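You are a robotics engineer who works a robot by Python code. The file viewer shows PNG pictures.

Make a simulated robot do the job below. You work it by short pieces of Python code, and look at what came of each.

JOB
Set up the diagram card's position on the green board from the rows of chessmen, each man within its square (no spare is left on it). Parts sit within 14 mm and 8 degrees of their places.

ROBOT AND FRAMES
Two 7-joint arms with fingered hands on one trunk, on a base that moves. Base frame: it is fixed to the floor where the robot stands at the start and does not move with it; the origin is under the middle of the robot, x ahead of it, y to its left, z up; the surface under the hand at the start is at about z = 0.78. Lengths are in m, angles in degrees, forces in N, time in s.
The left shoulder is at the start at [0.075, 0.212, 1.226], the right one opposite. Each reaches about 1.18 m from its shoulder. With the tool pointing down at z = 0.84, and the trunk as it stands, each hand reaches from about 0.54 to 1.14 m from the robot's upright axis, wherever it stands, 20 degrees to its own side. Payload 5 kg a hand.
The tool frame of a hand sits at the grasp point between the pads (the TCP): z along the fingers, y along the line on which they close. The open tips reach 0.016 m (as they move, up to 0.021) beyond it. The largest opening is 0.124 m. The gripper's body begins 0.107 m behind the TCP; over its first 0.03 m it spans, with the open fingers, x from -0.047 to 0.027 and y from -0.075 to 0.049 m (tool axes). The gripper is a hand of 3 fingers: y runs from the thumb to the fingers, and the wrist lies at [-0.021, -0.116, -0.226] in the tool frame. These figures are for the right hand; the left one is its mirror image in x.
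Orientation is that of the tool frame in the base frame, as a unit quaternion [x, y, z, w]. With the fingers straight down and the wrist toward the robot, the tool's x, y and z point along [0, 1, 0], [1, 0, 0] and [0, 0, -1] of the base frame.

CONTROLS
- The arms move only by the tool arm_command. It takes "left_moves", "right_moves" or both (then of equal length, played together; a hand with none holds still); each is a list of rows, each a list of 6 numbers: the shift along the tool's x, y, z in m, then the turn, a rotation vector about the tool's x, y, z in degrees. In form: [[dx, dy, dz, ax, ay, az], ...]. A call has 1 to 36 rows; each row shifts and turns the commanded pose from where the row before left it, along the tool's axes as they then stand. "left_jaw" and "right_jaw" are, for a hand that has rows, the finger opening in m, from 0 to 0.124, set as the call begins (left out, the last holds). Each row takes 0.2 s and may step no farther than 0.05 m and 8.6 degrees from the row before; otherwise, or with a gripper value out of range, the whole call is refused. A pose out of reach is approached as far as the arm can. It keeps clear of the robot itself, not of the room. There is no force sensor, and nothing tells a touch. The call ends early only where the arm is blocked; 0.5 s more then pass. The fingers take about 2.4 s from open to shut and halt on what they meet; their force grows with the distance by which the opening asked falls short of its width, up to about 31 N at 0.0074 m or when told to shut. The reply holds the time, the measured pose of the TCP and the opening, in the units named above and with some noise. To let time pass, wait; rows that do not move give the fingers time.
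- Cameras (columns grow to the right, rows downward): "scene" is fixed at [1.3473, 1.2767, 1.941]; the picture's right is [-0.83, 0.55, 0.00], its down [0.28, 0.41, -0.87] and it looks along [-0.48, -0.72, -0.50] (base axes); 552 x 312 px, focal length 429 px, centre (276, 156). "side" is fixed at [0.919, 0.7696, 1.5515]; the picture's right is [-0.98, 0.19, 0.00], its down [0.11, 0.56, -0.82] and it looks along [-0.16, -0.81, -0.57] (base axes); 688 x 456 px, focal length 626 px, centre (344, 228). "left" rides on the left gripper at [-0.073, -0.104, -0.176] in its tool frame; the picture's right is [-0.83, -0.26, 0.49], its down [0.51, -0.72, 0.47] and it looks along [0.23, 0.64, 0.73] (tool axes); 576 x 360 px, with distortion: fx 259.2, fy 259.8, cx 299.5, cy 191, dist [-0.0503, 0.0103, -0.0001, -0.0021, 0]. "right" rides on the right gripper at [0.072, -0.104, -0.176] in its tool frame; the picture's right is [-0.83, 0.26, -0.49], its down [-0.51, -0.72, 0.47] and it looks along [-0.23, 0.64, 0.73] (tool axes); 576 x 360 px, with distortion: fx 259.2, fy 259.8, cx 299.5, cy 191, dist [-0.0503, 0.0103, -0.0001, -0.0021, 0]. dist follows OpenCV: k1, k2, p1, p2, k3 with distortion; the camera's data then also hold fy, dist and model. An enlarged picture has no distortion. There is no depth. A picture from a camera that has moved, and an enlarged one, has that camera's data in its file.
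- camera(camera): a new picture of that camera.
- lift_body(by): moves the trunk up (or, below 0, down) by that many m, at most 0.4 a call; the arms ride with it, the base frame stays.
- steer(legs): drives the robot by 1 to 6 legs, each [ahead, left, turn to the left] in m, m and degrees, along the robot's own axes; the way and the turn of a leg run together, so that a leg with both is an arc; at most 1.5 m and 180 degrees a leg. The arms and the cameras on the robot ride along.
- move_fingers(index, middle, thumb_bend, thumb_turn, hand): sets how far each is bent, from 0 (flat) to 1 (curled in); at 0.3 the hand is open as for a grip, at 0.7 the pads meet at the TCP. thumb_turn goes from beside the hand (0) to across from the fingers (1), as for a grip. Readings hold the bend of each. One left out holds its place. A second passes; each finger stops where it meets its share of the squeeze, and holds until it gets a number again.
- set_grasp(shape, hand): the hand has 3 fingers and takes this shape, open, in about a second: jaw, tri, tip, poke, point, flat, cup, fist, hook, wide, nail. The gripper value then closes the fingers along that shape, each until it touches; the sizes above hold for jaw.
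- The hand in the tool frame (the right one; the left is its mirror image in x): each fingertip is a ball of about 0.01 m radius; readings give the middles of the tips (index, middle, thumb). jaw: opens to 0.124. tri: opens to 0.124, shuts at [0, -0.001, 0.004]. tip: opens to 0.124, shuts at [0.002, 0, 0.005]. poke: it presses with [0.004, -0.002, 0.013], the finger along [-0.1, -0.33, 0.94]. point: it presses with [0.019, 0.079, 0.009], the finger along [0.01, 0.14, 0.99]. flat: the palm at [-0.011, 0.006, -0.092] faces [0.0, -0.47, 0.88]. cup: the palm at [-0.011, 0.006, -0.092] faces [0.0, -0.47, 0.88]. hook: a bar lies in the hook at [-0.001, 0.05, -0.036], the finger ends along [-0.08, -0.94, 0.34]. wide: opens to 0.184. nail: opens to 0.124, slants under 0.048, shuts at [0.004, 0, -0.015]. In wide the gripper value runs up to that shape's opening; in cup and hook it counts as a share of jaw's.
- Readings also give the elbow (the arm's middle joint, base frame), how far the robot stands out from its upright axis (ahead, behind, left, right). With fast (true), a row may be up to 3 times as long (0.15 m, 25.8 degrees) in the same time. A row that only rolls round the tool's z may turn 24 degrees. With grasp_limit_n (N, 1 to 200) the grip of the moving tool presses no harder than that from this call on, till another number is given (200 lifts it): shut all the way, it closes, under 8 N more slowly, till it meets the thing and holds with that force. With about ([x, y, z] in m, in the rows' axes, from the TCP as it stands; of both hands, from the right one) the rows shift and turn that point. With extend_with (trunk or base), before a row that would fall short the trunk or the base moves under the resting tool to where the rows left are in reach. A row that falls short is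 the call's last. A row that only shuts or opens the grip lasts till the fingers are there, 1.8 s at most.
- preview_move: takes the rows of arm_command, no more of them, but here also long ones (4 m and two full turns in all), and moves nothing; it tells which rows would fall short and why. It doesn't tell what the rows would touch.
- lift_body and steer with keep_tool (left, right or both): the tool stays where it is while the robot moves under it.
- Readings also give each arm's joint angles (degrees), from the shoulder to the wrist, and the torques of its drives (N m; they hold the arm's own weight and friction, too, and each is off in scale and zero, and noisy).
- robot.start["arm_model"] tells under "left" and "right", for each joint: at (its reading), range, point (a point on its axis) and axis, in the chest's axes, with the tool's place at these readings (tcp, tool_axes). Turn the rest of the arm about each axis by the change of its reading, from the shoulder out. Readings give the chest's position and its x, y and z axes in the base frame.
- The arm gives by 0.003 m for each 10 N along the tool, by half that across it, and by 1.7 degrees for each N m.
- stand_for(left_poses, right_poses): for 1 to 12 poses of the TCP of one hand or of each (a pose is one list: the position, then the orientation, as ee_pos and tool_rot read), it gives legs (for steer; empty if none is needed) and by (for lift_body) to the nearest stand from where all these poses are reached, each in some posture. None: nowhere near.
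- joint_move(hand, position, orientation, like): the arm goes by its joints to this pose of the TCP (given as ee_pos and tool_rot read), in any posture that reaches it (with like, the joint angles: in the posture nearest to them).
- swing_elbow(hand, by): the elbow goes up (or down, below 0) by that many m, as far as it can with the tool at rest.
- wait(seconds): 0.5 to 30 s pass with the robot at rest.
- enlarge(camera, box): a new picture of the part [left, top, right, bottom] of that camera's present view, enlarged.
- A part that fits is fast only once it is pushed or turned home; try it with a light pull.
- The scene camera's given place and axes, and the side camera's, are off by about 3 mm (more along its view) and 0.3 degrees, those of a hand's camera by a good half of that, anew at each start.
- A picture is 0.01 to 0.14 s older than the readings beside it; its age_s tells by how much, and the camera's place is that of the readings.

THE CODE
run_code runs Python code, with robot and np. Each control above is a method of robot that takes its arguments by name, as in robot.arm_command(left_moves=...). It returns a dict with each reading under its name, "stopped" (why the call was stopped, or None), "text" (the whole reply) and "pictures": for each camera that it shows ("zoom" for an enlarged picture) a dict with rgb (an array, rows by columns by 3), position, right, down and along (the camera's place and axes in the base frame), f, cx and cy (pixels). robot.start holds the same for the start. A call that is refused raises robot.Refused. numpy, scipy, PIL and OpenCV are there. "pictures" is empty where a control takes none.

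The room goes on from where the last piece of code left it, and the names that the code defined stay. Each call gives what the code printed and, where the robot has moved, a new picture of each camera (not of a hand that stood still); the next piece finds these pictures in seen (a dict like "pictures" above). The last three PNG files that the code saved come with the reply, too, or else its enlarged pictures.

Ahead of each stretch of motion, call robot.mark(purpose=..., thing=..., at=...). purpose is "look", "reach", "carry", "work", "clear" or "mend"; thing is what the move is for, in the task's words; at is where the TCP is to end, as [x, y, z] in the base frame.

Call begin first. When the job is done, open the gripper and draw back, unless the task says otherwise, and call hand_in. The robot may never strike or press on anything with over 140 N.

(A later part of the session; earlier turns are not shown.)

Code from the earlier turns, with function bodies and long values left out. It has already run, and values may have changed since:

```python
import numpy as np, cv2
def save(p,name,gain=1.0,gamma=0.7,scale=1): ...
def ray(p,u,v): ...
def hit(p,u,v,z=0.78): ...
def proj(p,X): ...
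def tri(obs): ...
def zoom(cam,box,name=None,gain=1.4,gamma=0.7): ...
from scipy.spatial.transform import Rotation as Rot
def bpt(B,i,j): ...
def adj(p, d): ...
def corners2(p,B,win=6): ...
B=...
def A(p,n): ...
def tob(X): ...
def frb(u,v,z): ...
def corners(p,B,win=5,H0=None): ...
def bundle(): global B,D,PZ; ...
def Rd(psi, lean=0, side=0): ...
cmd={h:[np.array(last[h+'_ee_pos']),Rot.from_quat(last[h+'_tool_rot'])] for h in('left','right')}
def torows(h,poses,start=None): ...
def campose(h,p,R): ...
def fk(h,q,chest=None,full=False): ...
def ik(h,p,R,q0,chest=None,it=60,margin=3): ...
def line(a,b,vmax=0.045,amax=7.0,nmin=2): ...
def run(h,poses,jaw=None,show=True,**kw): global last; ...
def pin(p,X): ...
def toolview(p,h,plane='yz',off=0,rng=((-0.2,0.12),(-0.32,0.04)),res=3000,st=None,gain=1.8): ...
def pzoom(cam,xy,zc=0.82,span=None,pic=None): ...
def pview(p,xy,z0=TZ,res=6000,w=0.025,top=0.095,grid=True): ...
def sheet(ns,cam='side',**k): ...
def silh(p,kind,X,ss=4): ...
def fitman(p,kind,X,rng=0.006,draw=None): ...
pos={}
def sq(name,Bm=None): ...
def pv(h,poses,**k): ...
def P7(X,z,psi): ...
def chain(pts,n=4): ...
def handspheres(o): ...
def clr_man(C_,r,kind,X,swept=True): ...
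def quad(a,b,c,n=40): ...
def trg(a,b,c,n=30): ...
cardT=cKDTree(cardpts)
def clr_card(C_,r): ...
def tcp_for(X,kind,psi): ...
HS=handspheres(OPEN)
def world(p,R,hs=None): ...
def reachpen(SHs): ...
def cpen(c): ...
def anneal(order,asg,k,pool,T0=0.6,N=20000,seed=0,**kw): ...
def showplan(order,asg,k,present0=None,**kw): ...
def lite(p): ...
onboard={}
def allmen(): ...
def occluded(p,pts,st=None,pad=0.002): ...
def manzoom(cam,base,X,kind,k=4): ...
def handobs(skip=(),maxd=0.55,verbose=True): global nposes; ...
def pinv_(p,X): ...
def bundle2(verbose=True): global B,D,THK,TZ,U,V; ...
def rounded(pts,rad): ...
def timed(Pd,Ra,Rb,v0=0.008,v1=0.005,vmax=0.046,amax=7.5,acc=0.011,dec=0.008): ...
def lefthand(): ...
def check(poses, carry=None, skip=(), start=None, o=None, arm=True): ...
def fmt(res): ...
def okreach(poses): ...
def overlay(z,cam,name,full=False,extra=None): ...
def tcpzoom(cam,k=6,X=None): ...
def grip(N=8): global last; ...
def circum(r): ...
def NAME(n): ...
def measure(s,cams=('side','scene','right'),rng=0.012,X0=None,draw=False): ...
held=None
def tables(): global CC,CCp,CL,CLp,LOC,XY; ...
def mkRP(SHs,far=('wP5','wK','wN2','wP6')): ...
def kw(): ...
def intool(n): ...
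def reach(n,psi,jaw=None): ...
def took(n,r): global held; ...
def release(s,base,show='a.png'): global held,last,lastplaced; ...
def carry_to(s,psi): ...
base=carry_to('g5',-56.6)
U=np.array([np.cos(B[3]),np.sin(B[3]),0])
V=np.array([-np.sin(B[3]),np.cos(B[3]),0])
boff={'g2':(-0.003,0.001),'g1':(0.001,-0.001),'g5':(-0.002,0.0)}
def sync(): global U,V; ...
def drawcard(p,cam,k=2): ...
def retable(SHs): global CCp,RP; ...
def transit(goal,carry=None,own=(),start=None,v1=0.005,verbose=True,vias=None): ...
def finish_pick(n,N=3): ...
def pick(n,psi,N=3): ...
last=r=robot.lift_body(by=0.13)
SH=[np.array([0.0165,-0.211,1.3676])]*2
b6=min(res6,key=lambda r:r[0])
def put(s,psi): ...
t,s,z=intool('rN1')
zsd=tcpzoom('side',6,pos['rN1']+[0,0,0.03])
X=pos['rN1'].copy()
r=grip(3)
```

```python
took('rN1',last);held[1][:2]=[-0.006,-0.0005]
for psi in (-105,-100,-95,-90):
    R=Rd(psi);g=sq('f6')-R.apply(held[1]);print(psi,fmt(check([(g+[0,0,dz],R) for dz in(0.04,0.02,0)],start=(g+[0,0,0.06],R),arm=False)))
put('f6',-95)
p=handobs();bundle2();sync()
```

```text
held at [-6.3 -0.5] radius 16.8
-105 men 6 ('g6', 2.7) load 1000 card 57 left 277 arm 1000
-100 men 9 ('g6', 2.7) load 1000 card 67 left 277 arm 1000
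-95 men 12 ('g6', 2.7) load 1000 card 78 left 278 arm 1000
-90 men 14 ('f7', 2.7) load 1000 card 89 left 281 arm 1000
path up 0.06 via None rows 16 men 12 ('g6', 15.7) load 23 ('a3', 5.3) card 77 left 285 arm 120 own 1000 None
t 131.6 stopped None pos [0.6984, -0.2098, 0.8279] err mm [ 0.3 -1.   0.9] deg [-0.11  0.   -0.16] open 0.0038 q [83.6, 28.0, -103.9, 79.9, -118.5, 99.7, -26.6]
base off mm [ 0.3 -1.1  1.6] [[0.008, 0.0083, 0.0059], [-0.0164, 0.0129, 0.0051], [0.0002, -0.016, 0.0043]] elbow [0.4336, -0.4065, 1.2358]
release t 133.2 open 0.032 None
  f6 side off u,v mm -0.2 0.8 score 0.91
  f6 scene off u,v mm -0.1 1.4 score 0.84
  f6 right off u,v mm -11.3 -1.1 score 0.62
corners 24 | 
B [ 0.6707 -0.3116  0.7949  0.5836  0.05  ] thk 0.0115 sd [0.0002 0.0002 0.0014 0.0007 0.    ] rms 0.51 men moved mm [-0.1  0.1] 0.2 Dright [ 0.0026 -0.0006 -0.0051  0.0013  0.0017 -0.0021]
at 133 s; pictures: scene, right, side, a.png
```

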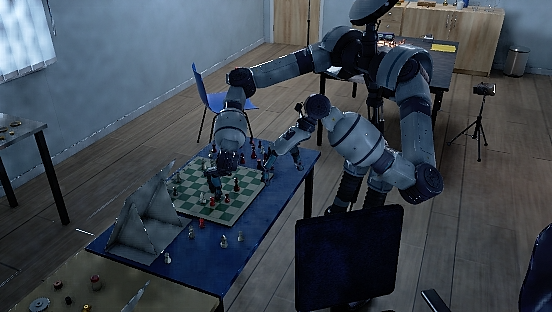

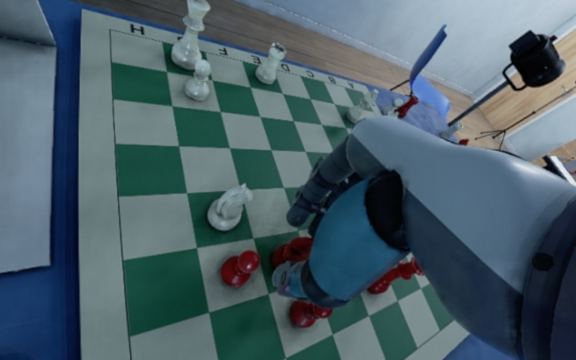

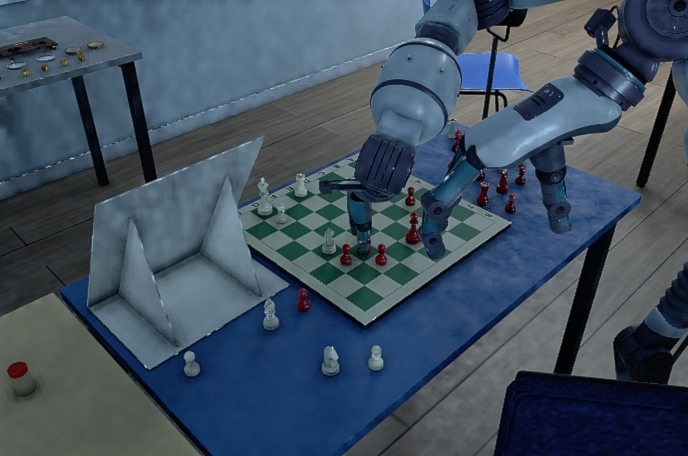

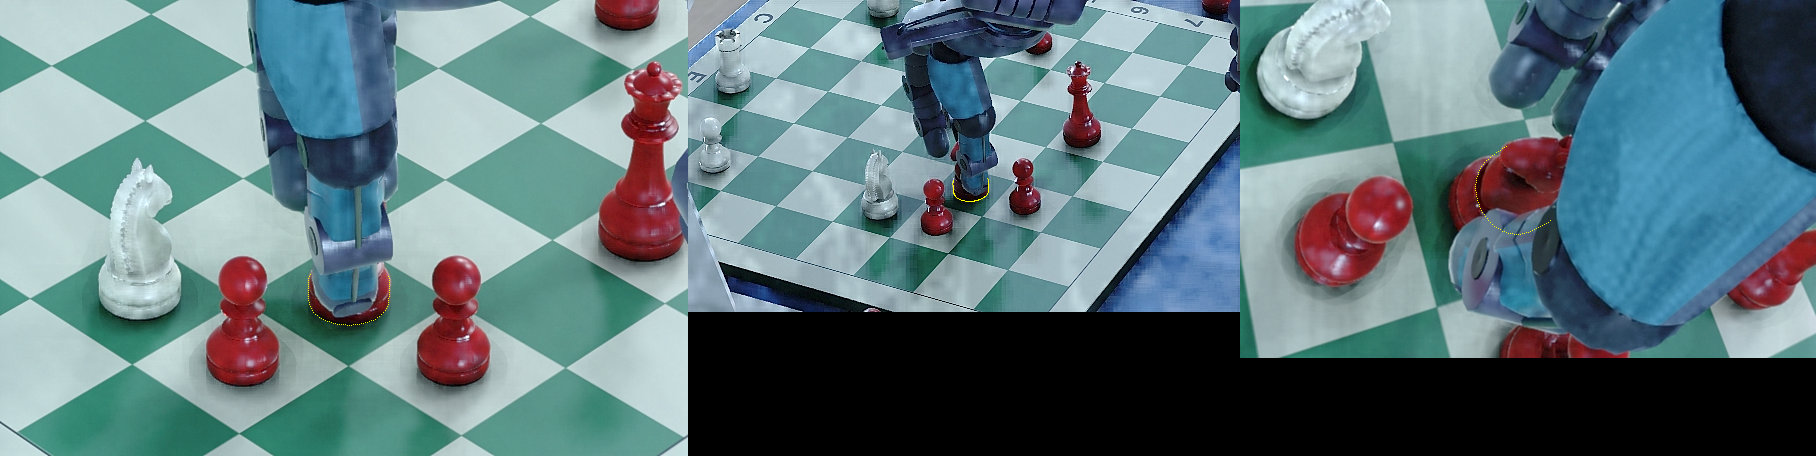

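```python
def precheck(steps):
    ps=[(cmd['right'][0]+[0,0,0.08],cmd['right'][1])]
    for n,a,s,b in steps:
        p1,R1=tcp_for(pos[n],n[1],a);p2,R2=tcp_for(sq(s),n[1],b)
        ps+=[(p1+[0,0,0.09],R1),(p1,R1),(p1+[0,0,0.09],R1),(p2+[0,0,0.08],R2),(p2,R2),(p2+[0,0,0.08],R2)]
    return pv('right',ps).split('\n')[0]
print(precheck([('rR2',-95,'c8',-95),('rP6',-105,'a7',-105),('rK',-105,'g8',-60)]))
retable(SH)
order=[s for s in b6[1] if s not in onboard];asg={s:b6[2][s] for s in order}
PSI=showplan(order,asg,0,**kw())
res7=[anneal(order,asg,0,list(pos),N=8000,seed=s,T0=(0.1,0.25,0.5)[s],**kw()) for s in range(3)]
b7=min(res7,key=lambda r:r[0]);PSI=showplan(*b7[1:],**kw())
```

```text
every row is in reach
cost 6.04 lift before step 0
0 rR2 -95 clr 21 card 374 reach 0.03 -> c8 -95 clr 44 card 245 reach 0.04
1 rP6 -105 clr 13 card 401 reach 0.12 -> a7 -105 clr 48 card 282 reach 0.04
2 rK -105 clr 35 card 432 reach 0.03 -> g8 -60 clr 30 card 140 reach 0.03
3 rP7 -60 clr 45 card 26 reach 0.03 -> h5 -60 clr 23 card 30 reach 0.02
4 wP7 -60 clr 19 card 187 reach 0.04 -> h3 -35 clr 37 card 14 reach 0.01
5 wP1 -35 clr 38 card 439 reach 0.01 -> d4 -35 clr 50 card 214 reach 0.00
6 rB2 -30 clr 50 card 460 reach 0.01 -> d6 5 clr 16 card 215 reach 0.02
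7 wP3 5 clr 15 card 589 reach 0.14 -> f4 5 clr 29 card 98 reach 0.02
cost 6.04 lift before step 0
0 rR2 -95 clr 21 card 374 reach 0.03 -> c8 -95 clr 44 card 245 reach 0.04
1 rP6 -105 clr 13 card 401 reach 0.12 -> a7 -105 clr 48 card 282 reach 0.04
2 rK -105 clr 35 card 432 reach 0.03 -> g8 -60 clr 30 card 140 reach 0.03
3 rP7 -60 clr 45 card 26 reach 0.03 -> h5 -60 clr 23 card 30 reach 0.02
4 wP7 -60 clr 19 card 187 reach 0.04 -> h3 -35 clr 37 card 14 reach 0.01
5 wP1 -35 clr 38 card 439 reach 0.01 -> d4 -35 clr 50 card 214 reach 0.00
6 rB2 -30 clr 50 card 460 reach 0.01 -> d6 5 clr 16 card 215 reach 0.02
7 wP3 5 clr 15 card 589 reach 0.14 -> f4 5 clr 29 card 98 reach 0.02
at 133 s; pictures: scene, side
```

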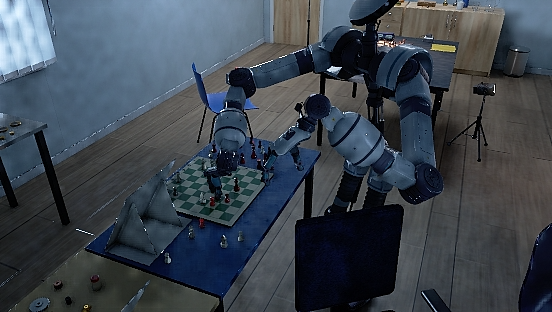

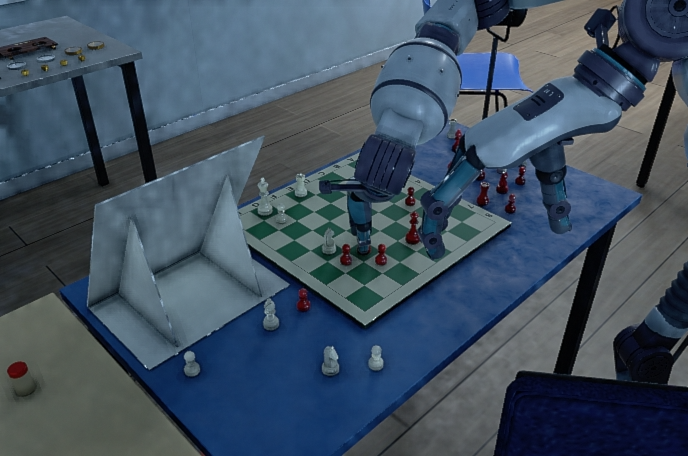

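```python
pick('rR2',-95,2.5);put('c8',-95)
p=handobs();bundle2();sync()
```

```text
path up 0.06 via [0.   0.05] rows 15 men 13 ('g6', 0.0) load 1000 card 83 left 281 arm 123 own 4 ('f6', 0.7)
t 136.7 stopped None pos [0.3872, -0.3502, 0.8286] err mm [-0.7  0.6 -0.6] deg [-0.    0.   -0.16] open 0.032 q [78.6, 60.1, -112.6, 126.7, -130.8, 102.3, -7.4]
rR2 in tool mm [-5.4  2.4 45.2] vs map [-1.8 -1.3] score 0.74
grip t 138.0 open 0.0067 [[0.0077, 0.0119, 0.006], [-0.0149, 0.0137, 0.0055], [-0.0001, -0.0191, 0.0039]] [0.3866, -0.3501, 0.8293] None
held at [-4.7 -1.5] radius 18.2
path up 0.06 via None rows 12 men 21 ('rN2', 0.0) load 39 ('rP6', 0.0) card 247 left 276 arm 293 own 1000 None
t 140.9 stopped None pos [0.5171, -0.2068, 0.8419] err mm [0.8 1.1 0.4] deg [-0.   -0.   -0.16] open 0.0062 q [88.8, 36.5, -115.5, 109.9, -113.8, 100.7, -4.0]
base off mm [0.8 1.1 1.1] [[0.0094, 0.0107, 0.0061], [-0.0149, 0.0137, 0.0055], [0.0004, -0.0177, 0.004]] elbow [0.4091, -0.4708, 1.2747]
release t 142.5 open 0.0359 None
  c8 side off u,v mm -2.4 -0.3 score 0.64
  c8 scene off u,v mm 1.0 0.2 score 0.76
  c8 right off u,v mm -2.5 0.5 score 0.75
corners 26 | wP1 [-1.1  2.7] 0.80
B [ 0.6706 -0.3115  0.7949  0.5837  0.05  ] thk 0.0115 sd [0.0002 0.0002 0.0014 0.0007 0.    ] rms 0.51 men moved mm [-0.1  0.2] 0.3 Dright [ 0.0024 -0.0005 -0.0053  0.0017  0.0017 -0.0021]
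at 143 s; pictures: scene, right, side, b.png, a.png
```

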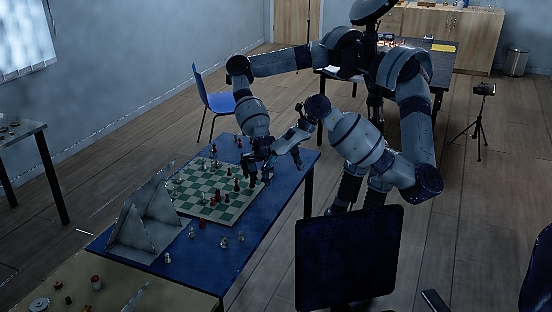

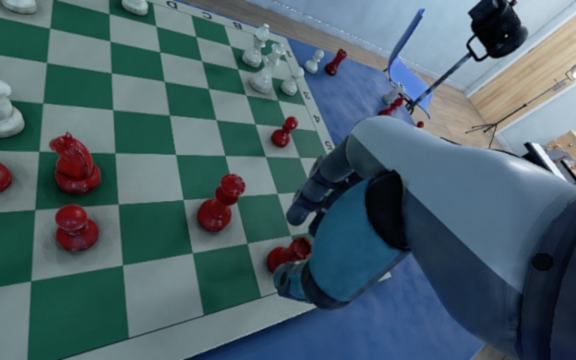

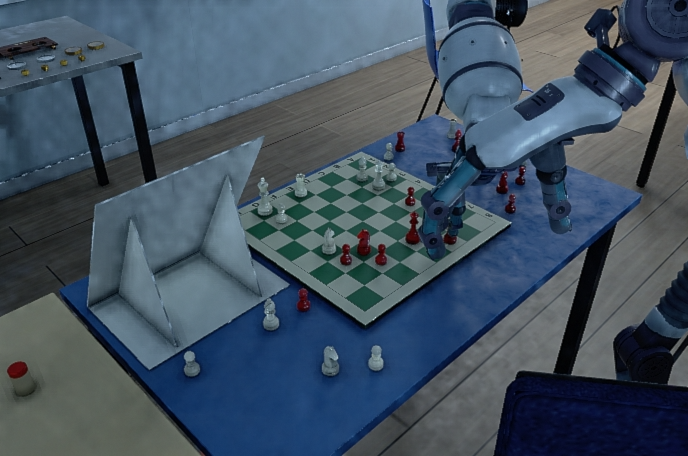

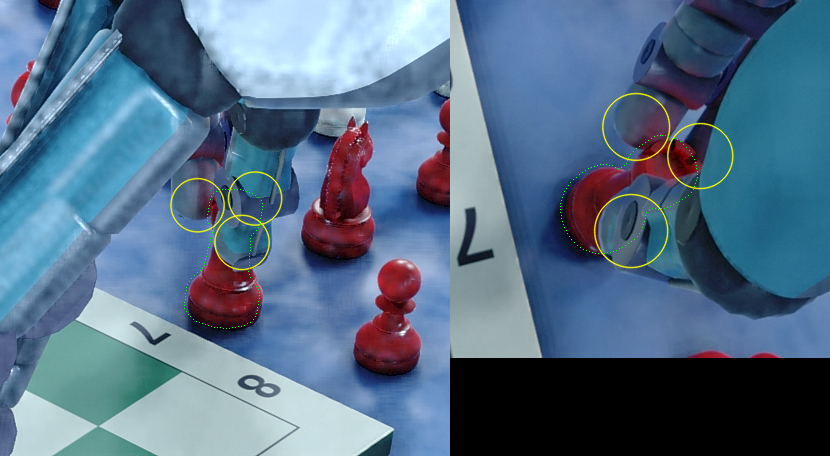

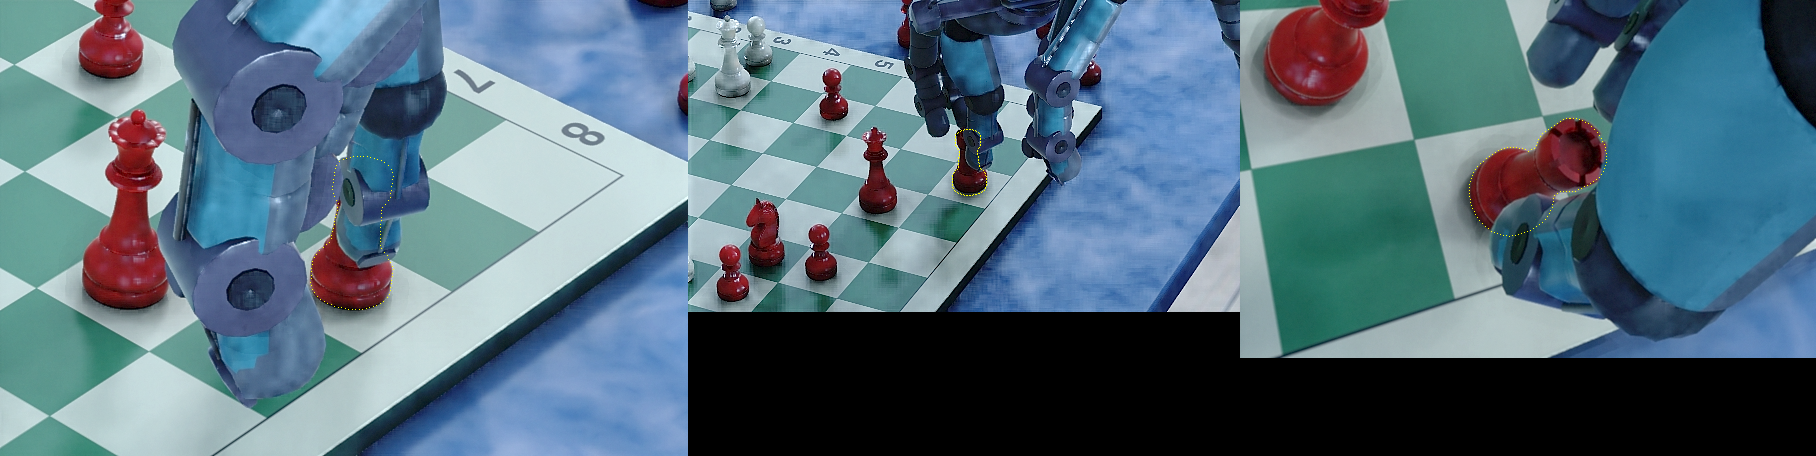

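```python
pick('rP6',-105,2.5);put('a7',-105)
p=handobs();bundle2();sync()
```

```text
path up 0.06 via None rows 12 men 13 ('rN2', 11.7) load 1000 card 246 left 273 arm 293 own 8 ('c8', 0.0)
t 145.3 stopped None pos [0.3404, -0.3067, 0.8221] err mm [0.4 0.8 0.4] deg [0.01 0.11 0.05] open 0.0359 q [84.4, 53.0, -122.6, 129.1, -121.2, 99.8, 12.3]
rP6 in tool mm [-4.4  0.6 38.7] vs map [0.3 0.6] score 0.78
grip t 147.0 open 0.0049 [[0.0096, 0.0081, 0.0047], [-0.0152, 0.0116, 0.0056], [-0.0007, -0.0171, 0.0044]] [0.3405, -0.3068, 0.8226] None
held at [-4.3 -0.9] radius 16.6
path up 0.06 via None rows 10 men 14 ('rN2', 0.0) load 58 card 286 left 359 arm 320 own 1000 None
t 149.5 stopped None pos [0.4601, -0.3046, 0.8351] err mm [0.1 0.4 0.3] deg [-0.01 -0.11 -0.06] open 0.0039 q [88.4, 48.6, -117.9, 116.1, -115.0, 98.9, 1.0]
base off mm [0.2 0.4 1. ] [[0.0077, 0.01, 0.0047], [-0.0138, 0.0103, 0.0049], [0.0001, -0.0162, 0.004]] elbow [0.3454, -0.5526, 1.2815]
release t 151.2 open 0.0339 None
  a7 side off u,v mm -1.6 -1.2 score 0.50
  a7 scene off u,v mm 0.1 -1.0 score 0.68
  a7 right off u,v mm -0.5 -0.1 score 0.77
corners 10 | wP1 [-0.4 -0.8] 0.81; rR1 [-0.5  0.6] 0.91; rB1 [0.1 0. ] 0.88; rB2 [-0.3 -0.4] 0.90
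B [ 0.6706 -0.3114  0.795   0.5836  0.05  ] thk 0.0115 sd [0.0002 0.0002 0.0014 0.0007 0.    ] rms 0.52 men moved mm [-0.1 -0. ] 0.2 Dright [ 0.0025 -0.0005 -0.0054  0.0018  0.0016 -0.0019]
at 151 s; pictures: scene, right, side, b.png, a.png
```

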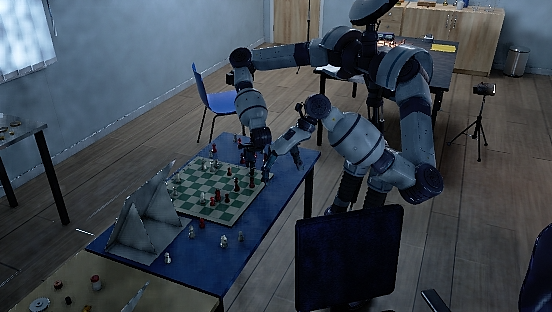

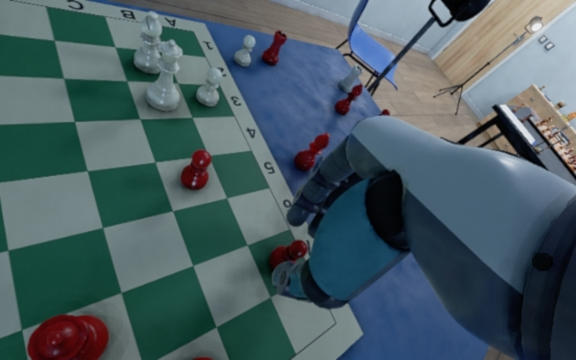

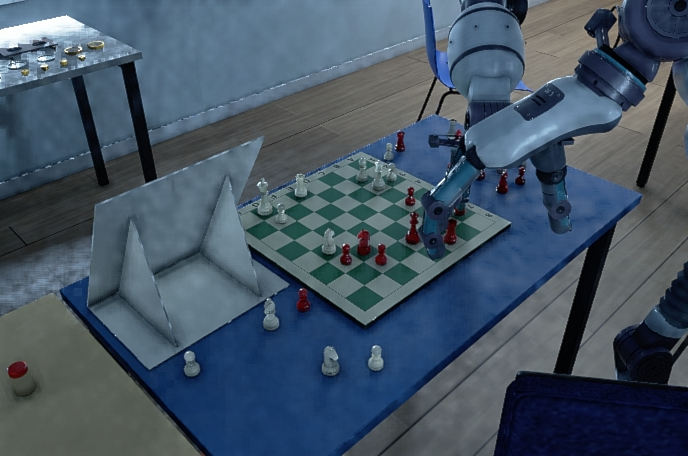

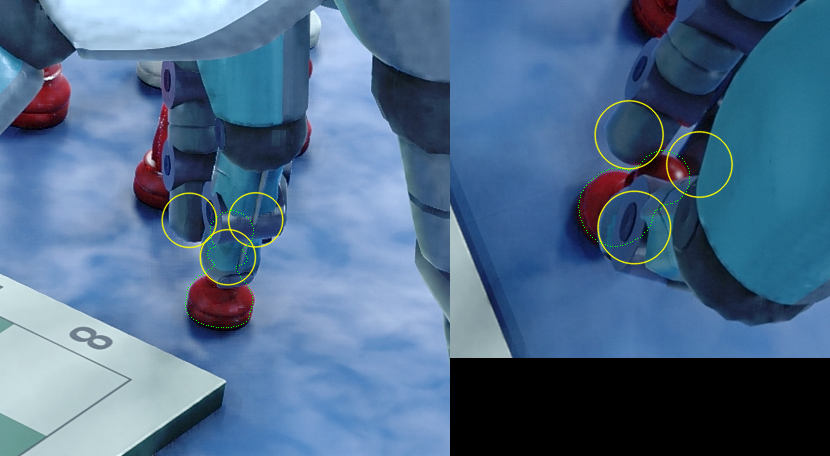

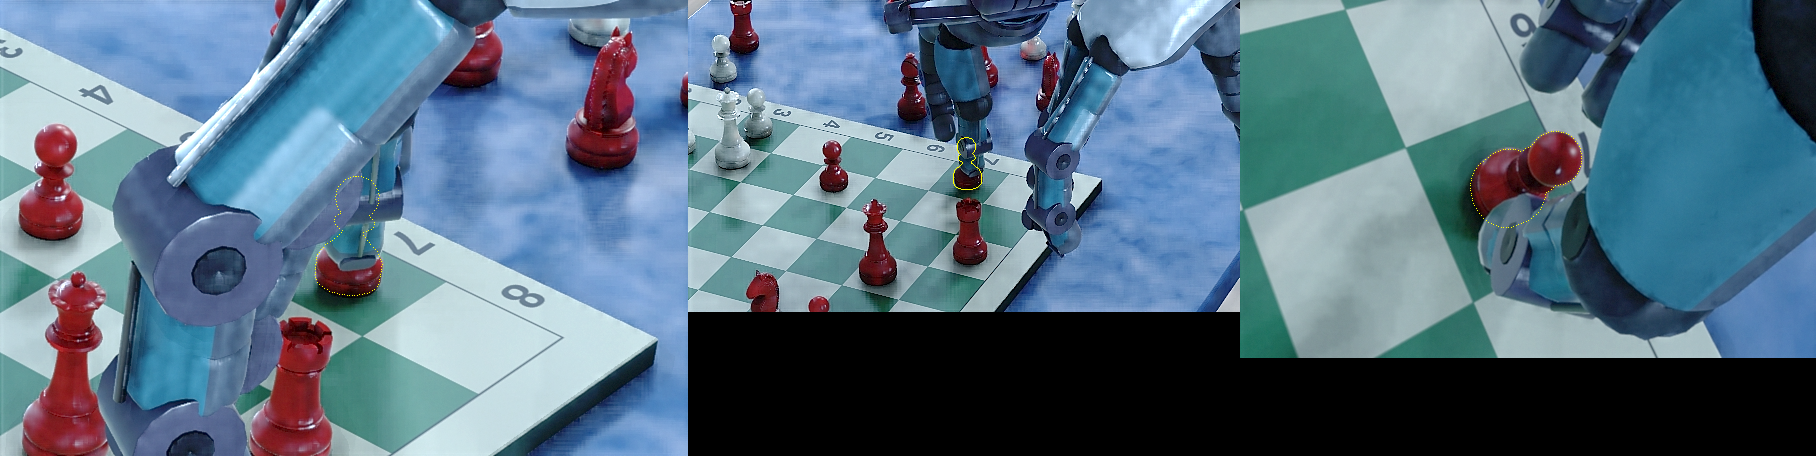

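```python
pick('rK',-105,3);put('g8',-60)
p=handobs();bundle2();sync()
```

```text
path up 0.06 via None rows 12 men 35 ('wP3', 11.7) load 1000 card 285 left 362 arm 321 own 7 ('rK', 10.7)
t 154.1 stopped None pos [0.3547, -0.4602, 0.8456] err mm [-0.8  1.2 -0.7] deg [-0.01 -0.11 -0.06] open 0.0344 q [91.5, 72.7, -126.1, 127.0, -128.7, 94.6, -8.6]
rK in tool mm [-3.7  1.8 62.1] vs map [-0.3 -0.5] score 0.65
grip t 155.6 open 0.011 [[0.0079, 0.0136, 0.0054], [-0.0154, 0.0114, 0.0055], [0.0005, -0.021, 0.0042]] [0.3549, -0.4602, 0.8458] None
held at [-2.4 -2.3] radius 18.9
path up 0.1 via None rows 20 men 29 ('f7', 19.7) load 29 ('d7', 11.3) card 140 left 179 arm 228 own 1000 None
t 160.1 stopped None pos [0.6805, -0.0971, 0.8588] err mm [-1.4 -1.3  0.8] deg [-0.   0.  -0.2] open 0.0061 q [92.7, 22.9, -115.9, 92.8, -124.8, 89.6, -39.4]
base off mm [-1.4 -1.3  1.5] [[0.0074, 0.0104, 0.0045], [-0.0154, 0.0122, 0.006], [0.001, -0.0166, 0.0042]] elbow [0.4635, -0.3684, 1.2952]
Traceback (most recent call last):
  File "code66", line 2, in <module>
    pick('rK',-105,3);put('g8',-60)
                      ~~~^^^^^^^^^^
  File "code55", line 8, in put
    raise RuntimeError('grip changed')
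RuntimeError: grip changed
at 160 s; pictures: scene, right, side, b.png, a.png, c.png
```

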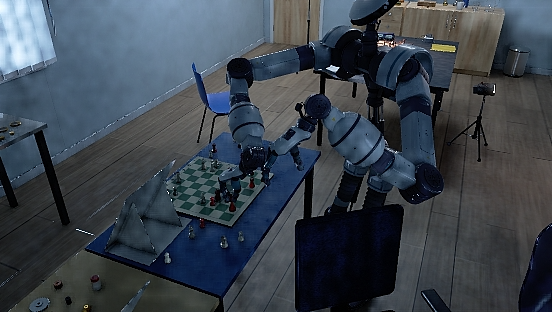

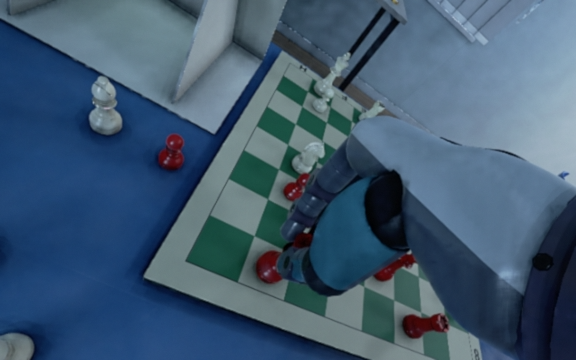

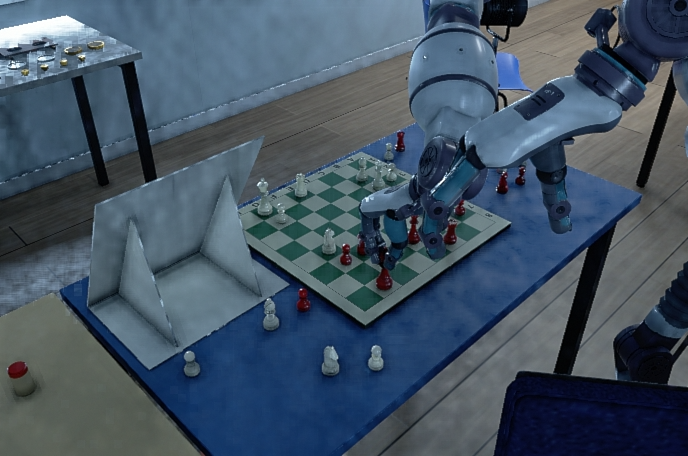

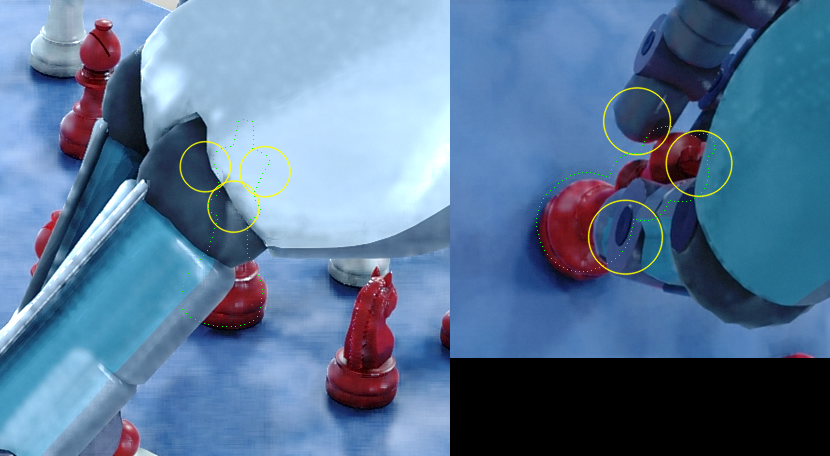

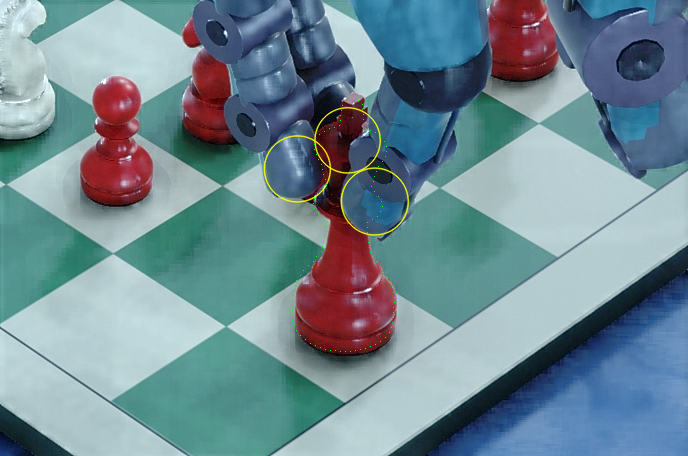

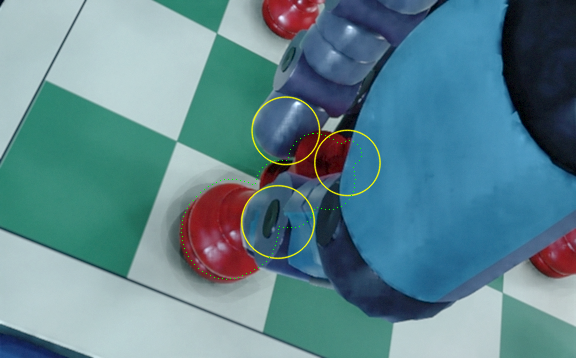

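```python
m=release('g8',base);d=onboard['g8']-sq('g8');boff['g8']=(d@U,d@V)
p=handobs();bundle2();sync()
print(precheck([('rP7',-60,'h5',-60),('wP7',-60,'h3',-38),('wP1',-35,'d4',-35),('rB2',-30,'d6',5),('wP3',5,'f4',5)]))
```

```text
release t 161.6 open 0.0322 None
  g8 side off u,v mm -3.5 1.0 score 0.76
  g8 scene off u,v mm -2.9 1.4 score 0.90
  g8 right off u,v mm -3.4 0.8 score 0.57
corners 4 | wB2 [ 0.2 -0.1] 0.90; rP7 [-0.2 -0.4] 0.93
B [ 0.6706 -0.3114  0.795   0.5836  0.05  ] thk 0.0114 sd [0.0002 0.0002 0.0014 0.0006 0.    ] rms 0.51 men moved mm [0. 0.] 0.1 Dright [ 0.0024 -0.0005 -0.0054  0.0019  0.0016 -0.0019]
Traceback (most recent call last):
  File "code67", line 4, in <module>
    print(precheck([('rP7',-60,'h5',-60),('wP7',-60,'h3',-38),('wP1',-35,'d4',-35),('rB2',-30,'d6',5),('wP3',5,'f4',5)]))
          ~~~~~~~~^^^^^^^^^^^^^^^^^^^^^^^^^^^^^^^^^^^^^^^^^^^^^^^^^^^^^^^^^^^^^^^^^^^^^^^^^^^^^^^^^^^^^^^^^^^^^^^^^^^^^^
  File "code63", line 7, in precheck
    return pv('right',ps).split('\n')[0]
           ~~^^^^^^^^^^^^
  File "code22", line 6, in pv
    def pv(h,poses,**k): return robot.preview_move(**{h+'_moves':torows(h,poses)},**k)['text']
                                ~~~~~~~~~~~~~~~~~~^^^^^^^^^^^^^^^^^^^^^^^^^^^^^^^^^^^^
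Refused: row 26 goes too far
at 162 s; pictures: scene, right, side, a.png
```

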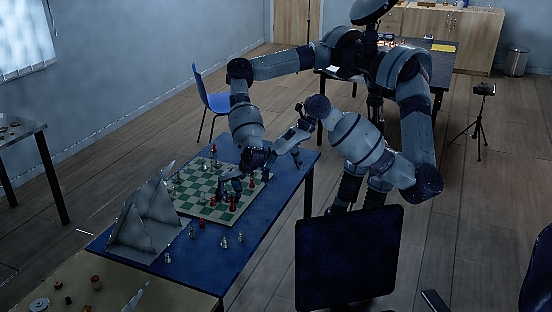

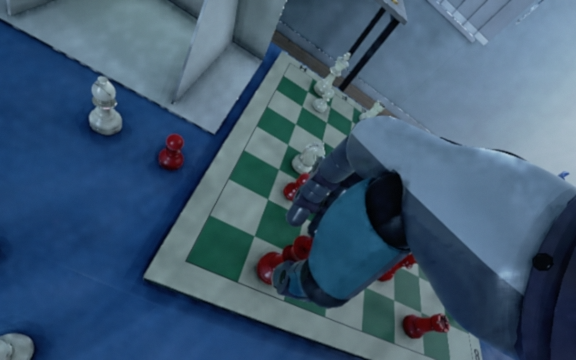

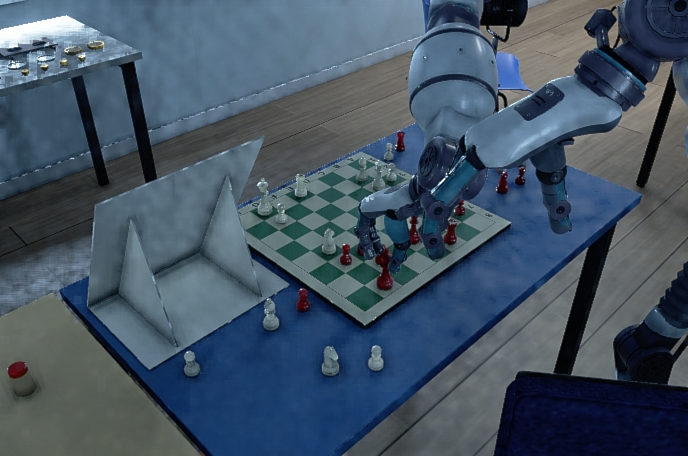

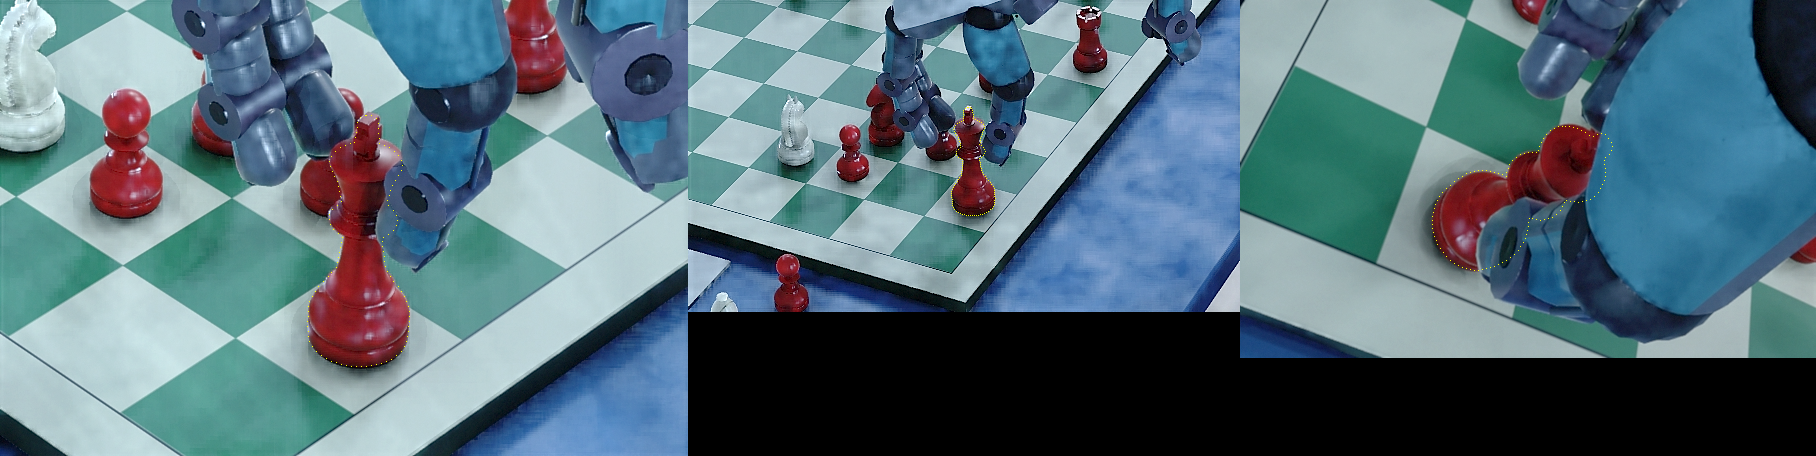

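```python
a=precheck([('rP7',-60,'h5',-60),('wP7',-60,'h3',-38)]);b=precheck([('wP1',-35,'d4',-35),('rB2',-30,'d6',5),('wP3',5,'f4',5)]);print(a,'|',b)
for nm,X in (('rP7',pos['rP7']),('h5',sq('h5'))):
  for psi in (-70,-60,-50,-40):
    pp,R=tcp_for(X,'P',psi);out=[]
    for dz in(0,0.03,0.06):
        Cs,r=world(pp+[0,0,dz],R);c=cardT.query(Cs)[0]-r;out.append((round(c.min()*1000),HS[c.argmin(),:3].round(3).tolist()))
    print(nm,psi,out)
assert 'every' in a
pick('rP7',-60,2.5);put('h5',-58)
```

```text
every row is in reach | right hand would fall short: row 9 (row 9: joint 5 at its end (1 is at the shoulder); short by 0.037 m and 0.0 degrees; another posture of the arm reaches the last pose; with extend_with the robot looks for a place from which the rows are in reach)
rP7 -70 [(29, [0.008, 0.028, 0.004]), (37, [0.014, 0.05, -0.042]), (44, [0.014, 0.05, -0.042])]
rP7 -60 [(27, [0.014, 0.05, -0.042]), (34, [0.014, 0.05, -0.042]), (41, [0.014, 0.05, -0.042])]
rP7 -50 [(26, [0.014, 0.05, -0.042]), (34, [0.014, 0.05, -0.042]), (42, [0.014, 0.05, -0.042])]
rP7 -40 [(28, [-0.015, 0.056, -0.039]), (34, [-0.015, 0.056, -0.039]), (40, [-0.015, 0.056, -0.039])]
h5 -70 [(57, [0.0, -0.028, 0.005]), (51, [0.017, 0.037, -0.097]), (43, [0.017, 0.037, -0.097])]
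h5 -60 [(57, [0.008, 0.028, 0.004]), (47, [0.017, 0.037, -0.097]), (38, [0.017, 0.037, -0.097])]
h5 -50 [(54, [0.008, 0.028, 0.004]), (46, [0.017, 0.037, -0.097]), (35, [0.017, 0.037, -0.097])]
h5 -40 [(50, [0.008, 0.028, 0.004]), (46, [0.017, 0.037, -0.097]), (34, [0.017, 0.037, -0.097])]
path up 0.06 via None rows 11 men 32 ('f7', 0.0) load 1000 card 26 10.7 left 168 arm 132 own 7 ('g8', 0.7)
t 164.2 stopped None pos [0.8346, -0.0766, 0.8228] err mm [-0.  -1.6  0.9] deg [ 0.   0.  -0.2] open 0.0322 q [87.6, 9.8, -113.6, 57.8, -122.1, 78.7, -57.7]
rP7 in tool mm [-3.5  0.4 39.2] vs map [ 0.9 -1.1] score 0.77
grip t 165.6 open 0.0057 [[0.0097, 0.0113, 0.0051], [-0.0145, 0.0121, 0.0054], [-0.0001, -0.0154, 0.004]] [0.8343, -0.077, 0.8231] None
held at [-2.8  0.7] radius 16.3
path up 0.06 via None rows 10 men 23 ('g5', 8.3) load 26 ('g5', 8.3) card 27 0.0 left 180 arm 79 own 1000 None
t 168.0 stopped None pos [0.8067, -0.1929, 0.836] err mm [ 1.2 -1.1  0.8] deg [-0.17  0.19 -0.31] open 0.002 q [90.9, 23.9, -115.5, 72.7, -125.4, 76.7, -57.4]
base off mm [ 1.  -1.2  1.5] [[0.0087, 0.0111, 0.0065], [-0.0152, 0.0123, 0.0044], [0.0002, -0.0142, 0.0043]] elbow [0.4593, -0.3761, 1.2825]
release t 169.6 open 0.0324 None
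  h5 side off u,v mm -2.0 -0.9 score 0.78
  h5 scene off u,v mm -2.4 -0.4 score 0.98
  h5 right off u,v mm -1.5 -0.0 score 0.79
at 170 s; pictures: scene, right, side, b.png, a.png
```

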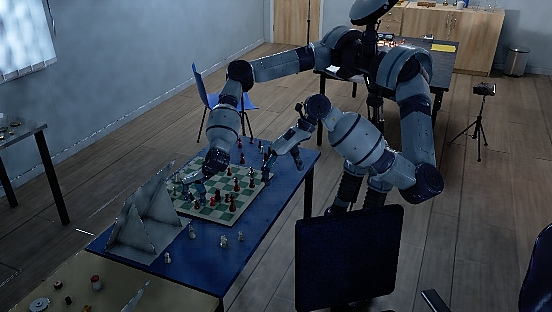

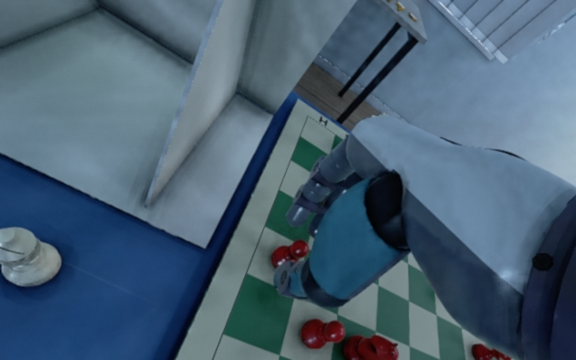

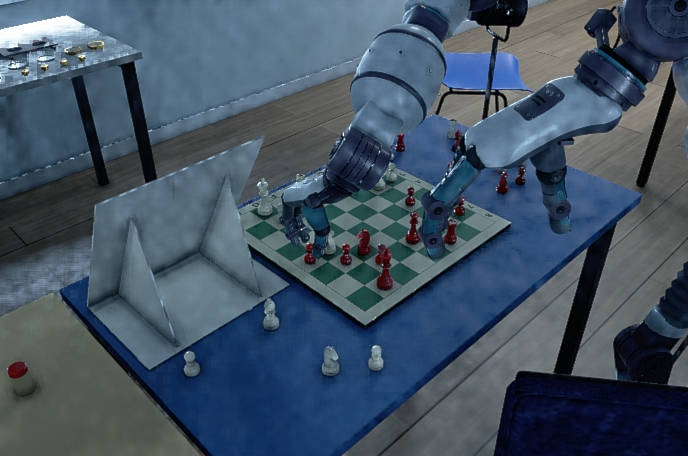

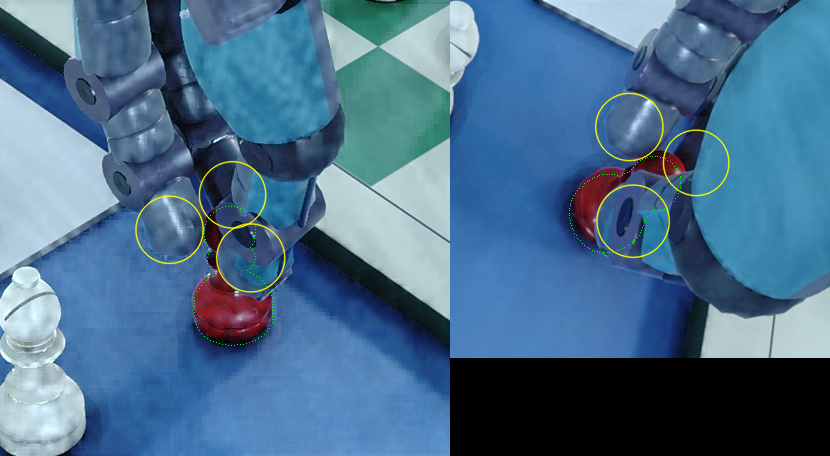

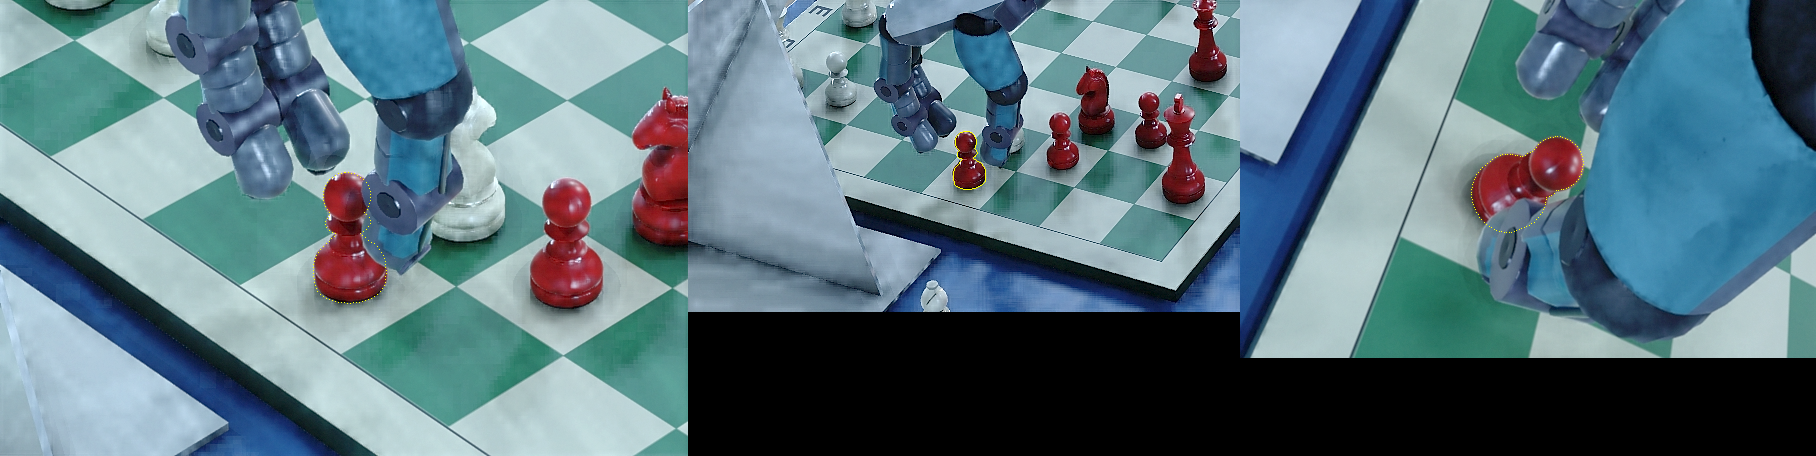

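```python
pick('wP7',-60,2.5)
n,bt=held
for psi in(-36,-40,-44):
    R=Rd(psi);goal=sq('h3')-R.apply(bt)+[0,0,0.0005]-0.002*U
    a=cmd['right'][0]
    for name,pts,rad in (('A',[a,a+[0,0,0.095],frb(0.10,0.05,0.915),goal+[0,0,0.05]-0.06*U,goal+[0,0,0.022],goal],[0.05,0.15,0.05,0.012]),):
        ps=timed(rounded(pts,rad),cmd['right'][1],R);print(psi,name,len(ps),fmt(check(ps,carry=('P',bt),o=0.006)),'| open at end',fmt(check([(goal+[0,0,0.001],R),(goal+[0,0,0.025],R)],start=(goal,R),arm=False)))
```

```text
path up 0.06 via None rows 14 men 19 ('wN1', 13.7) load 1000 card 44 2.7 left 51 arm 81 own 10 ('h5', 0.0)
t 172.8 stopped None pos [0.7397, 0.086, 0.822] err mm [ 1.3 -0.2  0.1] deg [-0.19 -0.17 -0.2 ] open 0.0324 q [86.7, -0.6, -113.3, 63.4, -120.8, 88.6, -45.2]
wP7 in tool mm [-5.9  0.  38.4] vs map [ 0.1 -0.8] score 0.78
grip t 174.2 open 0.0018 [[0.0075, 0.0125, 0.0042], [-0.0153, 0.0136, 0.0045], [0.0002, -0.0134, 0.0036]] [0.7394, 0.0857, 0.8223] None
held at [-4.4  1.9] radius 16.0
-36 A 18 men 21 ('wN1', 0.0) load 15 ('g5', 11.0) card 20 17.7 left 43 2.7 arm 50 | open at end men 35 ('g2', 0.0) load 1000 card 17 0.0 left 402 arm 1000
-40 A 18 men 21 ('wN1', 0.0) load 15 ('g5', 11.0) card 22 17.7 left 43 2.7 arm 43 16.7 | open at end men 32 ('g2', 0.0) load 1000 card 20 0.0 left 401 arm 1000
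-44 A 18 men 21 ('wN1', 0.0) load 15 ('g5', 11.0) card 25 17.7 left 43 2.7 arm 37 16.7 | open at end men 30 ('g2', 0.0) load 1000 card 24 0.0 left 395 arm 1000
at 174 s; pictures: scene, right, side, b.png
```

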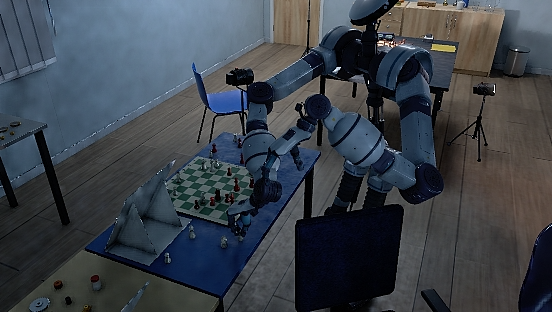

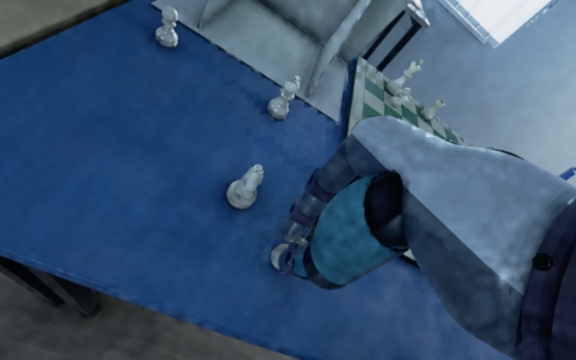

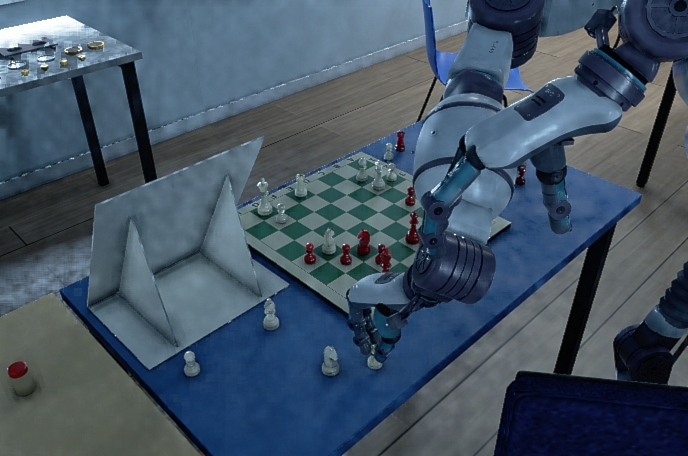

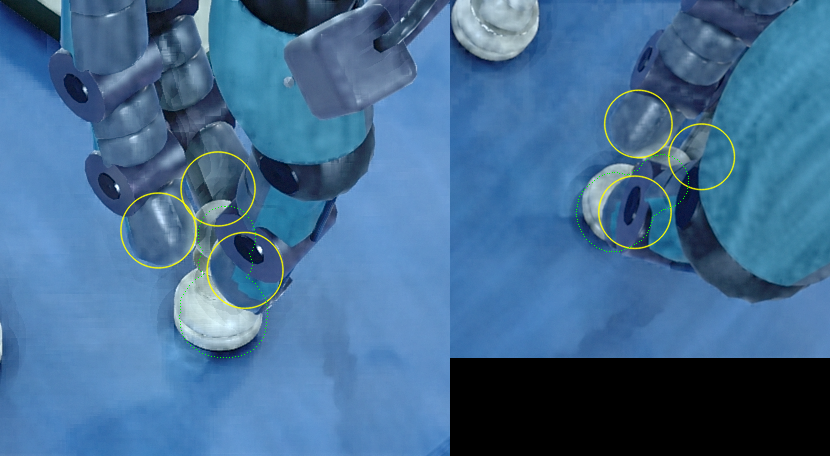

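```python
R=Rd(-41);goal=sq('h3')-R.apply(bt)+[0,0,0.0002]-0.001*U;a=cmd['right'][0]
pts=[a,a+[0,0,0.10],frb(0.085,0.04,0.92),goal+[0,0,0.052]-0.065*U,goal+[0,0,0.022],goal]
ps=timed(rounded(pts,[0.05,0.15,0.05,0.012]),cmd['right'][1],R);res=check(ps,carry=('P',bt),o=0.006);print(len(ps),fmt(res))
assert res['card'][0]>0.019 and res['load'][0]>0.015 and okreach(ps)
robot.mark(purpose='carry',thing='white pawn to h3',at=goal.tolist())
r=run('right',ps);base=np.array(r['right_ee_pos'])+Rot.from_quat(r['right_tool_rot']).apply(bt);print(np.round((base-sq('h3'))*1000,1),r['right_fingertips'],circum(r))
assert circum(r)[1]>0.014 and abs(base[2]-B[2])<0.003
m=release('h3',base);d=onboard['h3']-sq('h3');boff['h3']=(d@U,d@V)
```

```text
18 men 21 ('wN1', 0.0) load 22 ('g5', 11.0) card 22 17.3 left 41 2.7 arm 41 16.7
t 178.3 stopped None pos [0.8594, -0.2752, 0.834] err mm [ 0.3 -1.1  0.1] deg [ 0.16  0.2  -0.48] open 0.0032 q [92.2, 29.4, -118.2, 67.7, -127.4, 58.8, -76.6]
[-0.7 -1.6  0.3] [[0.0075, 0.0125, 0.0042], [-0.0153, 0.0129, 0.0068], [-0.0002, -0.014, 0.004]] (array([-0.0041,  0.0015]), np.float64(0.015983093425453006))
release t 179.8 open 0.0345 None
  h3 side off u,v mm -1.4 -2.0 score 0.73
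  h3 scene off u,v mm -1.8 -2.4 score 0.75
  h3 right off u,v mm -1.3 -0.1 score 0.75
at 180 s; pictures: scene, right, side, a.png
```

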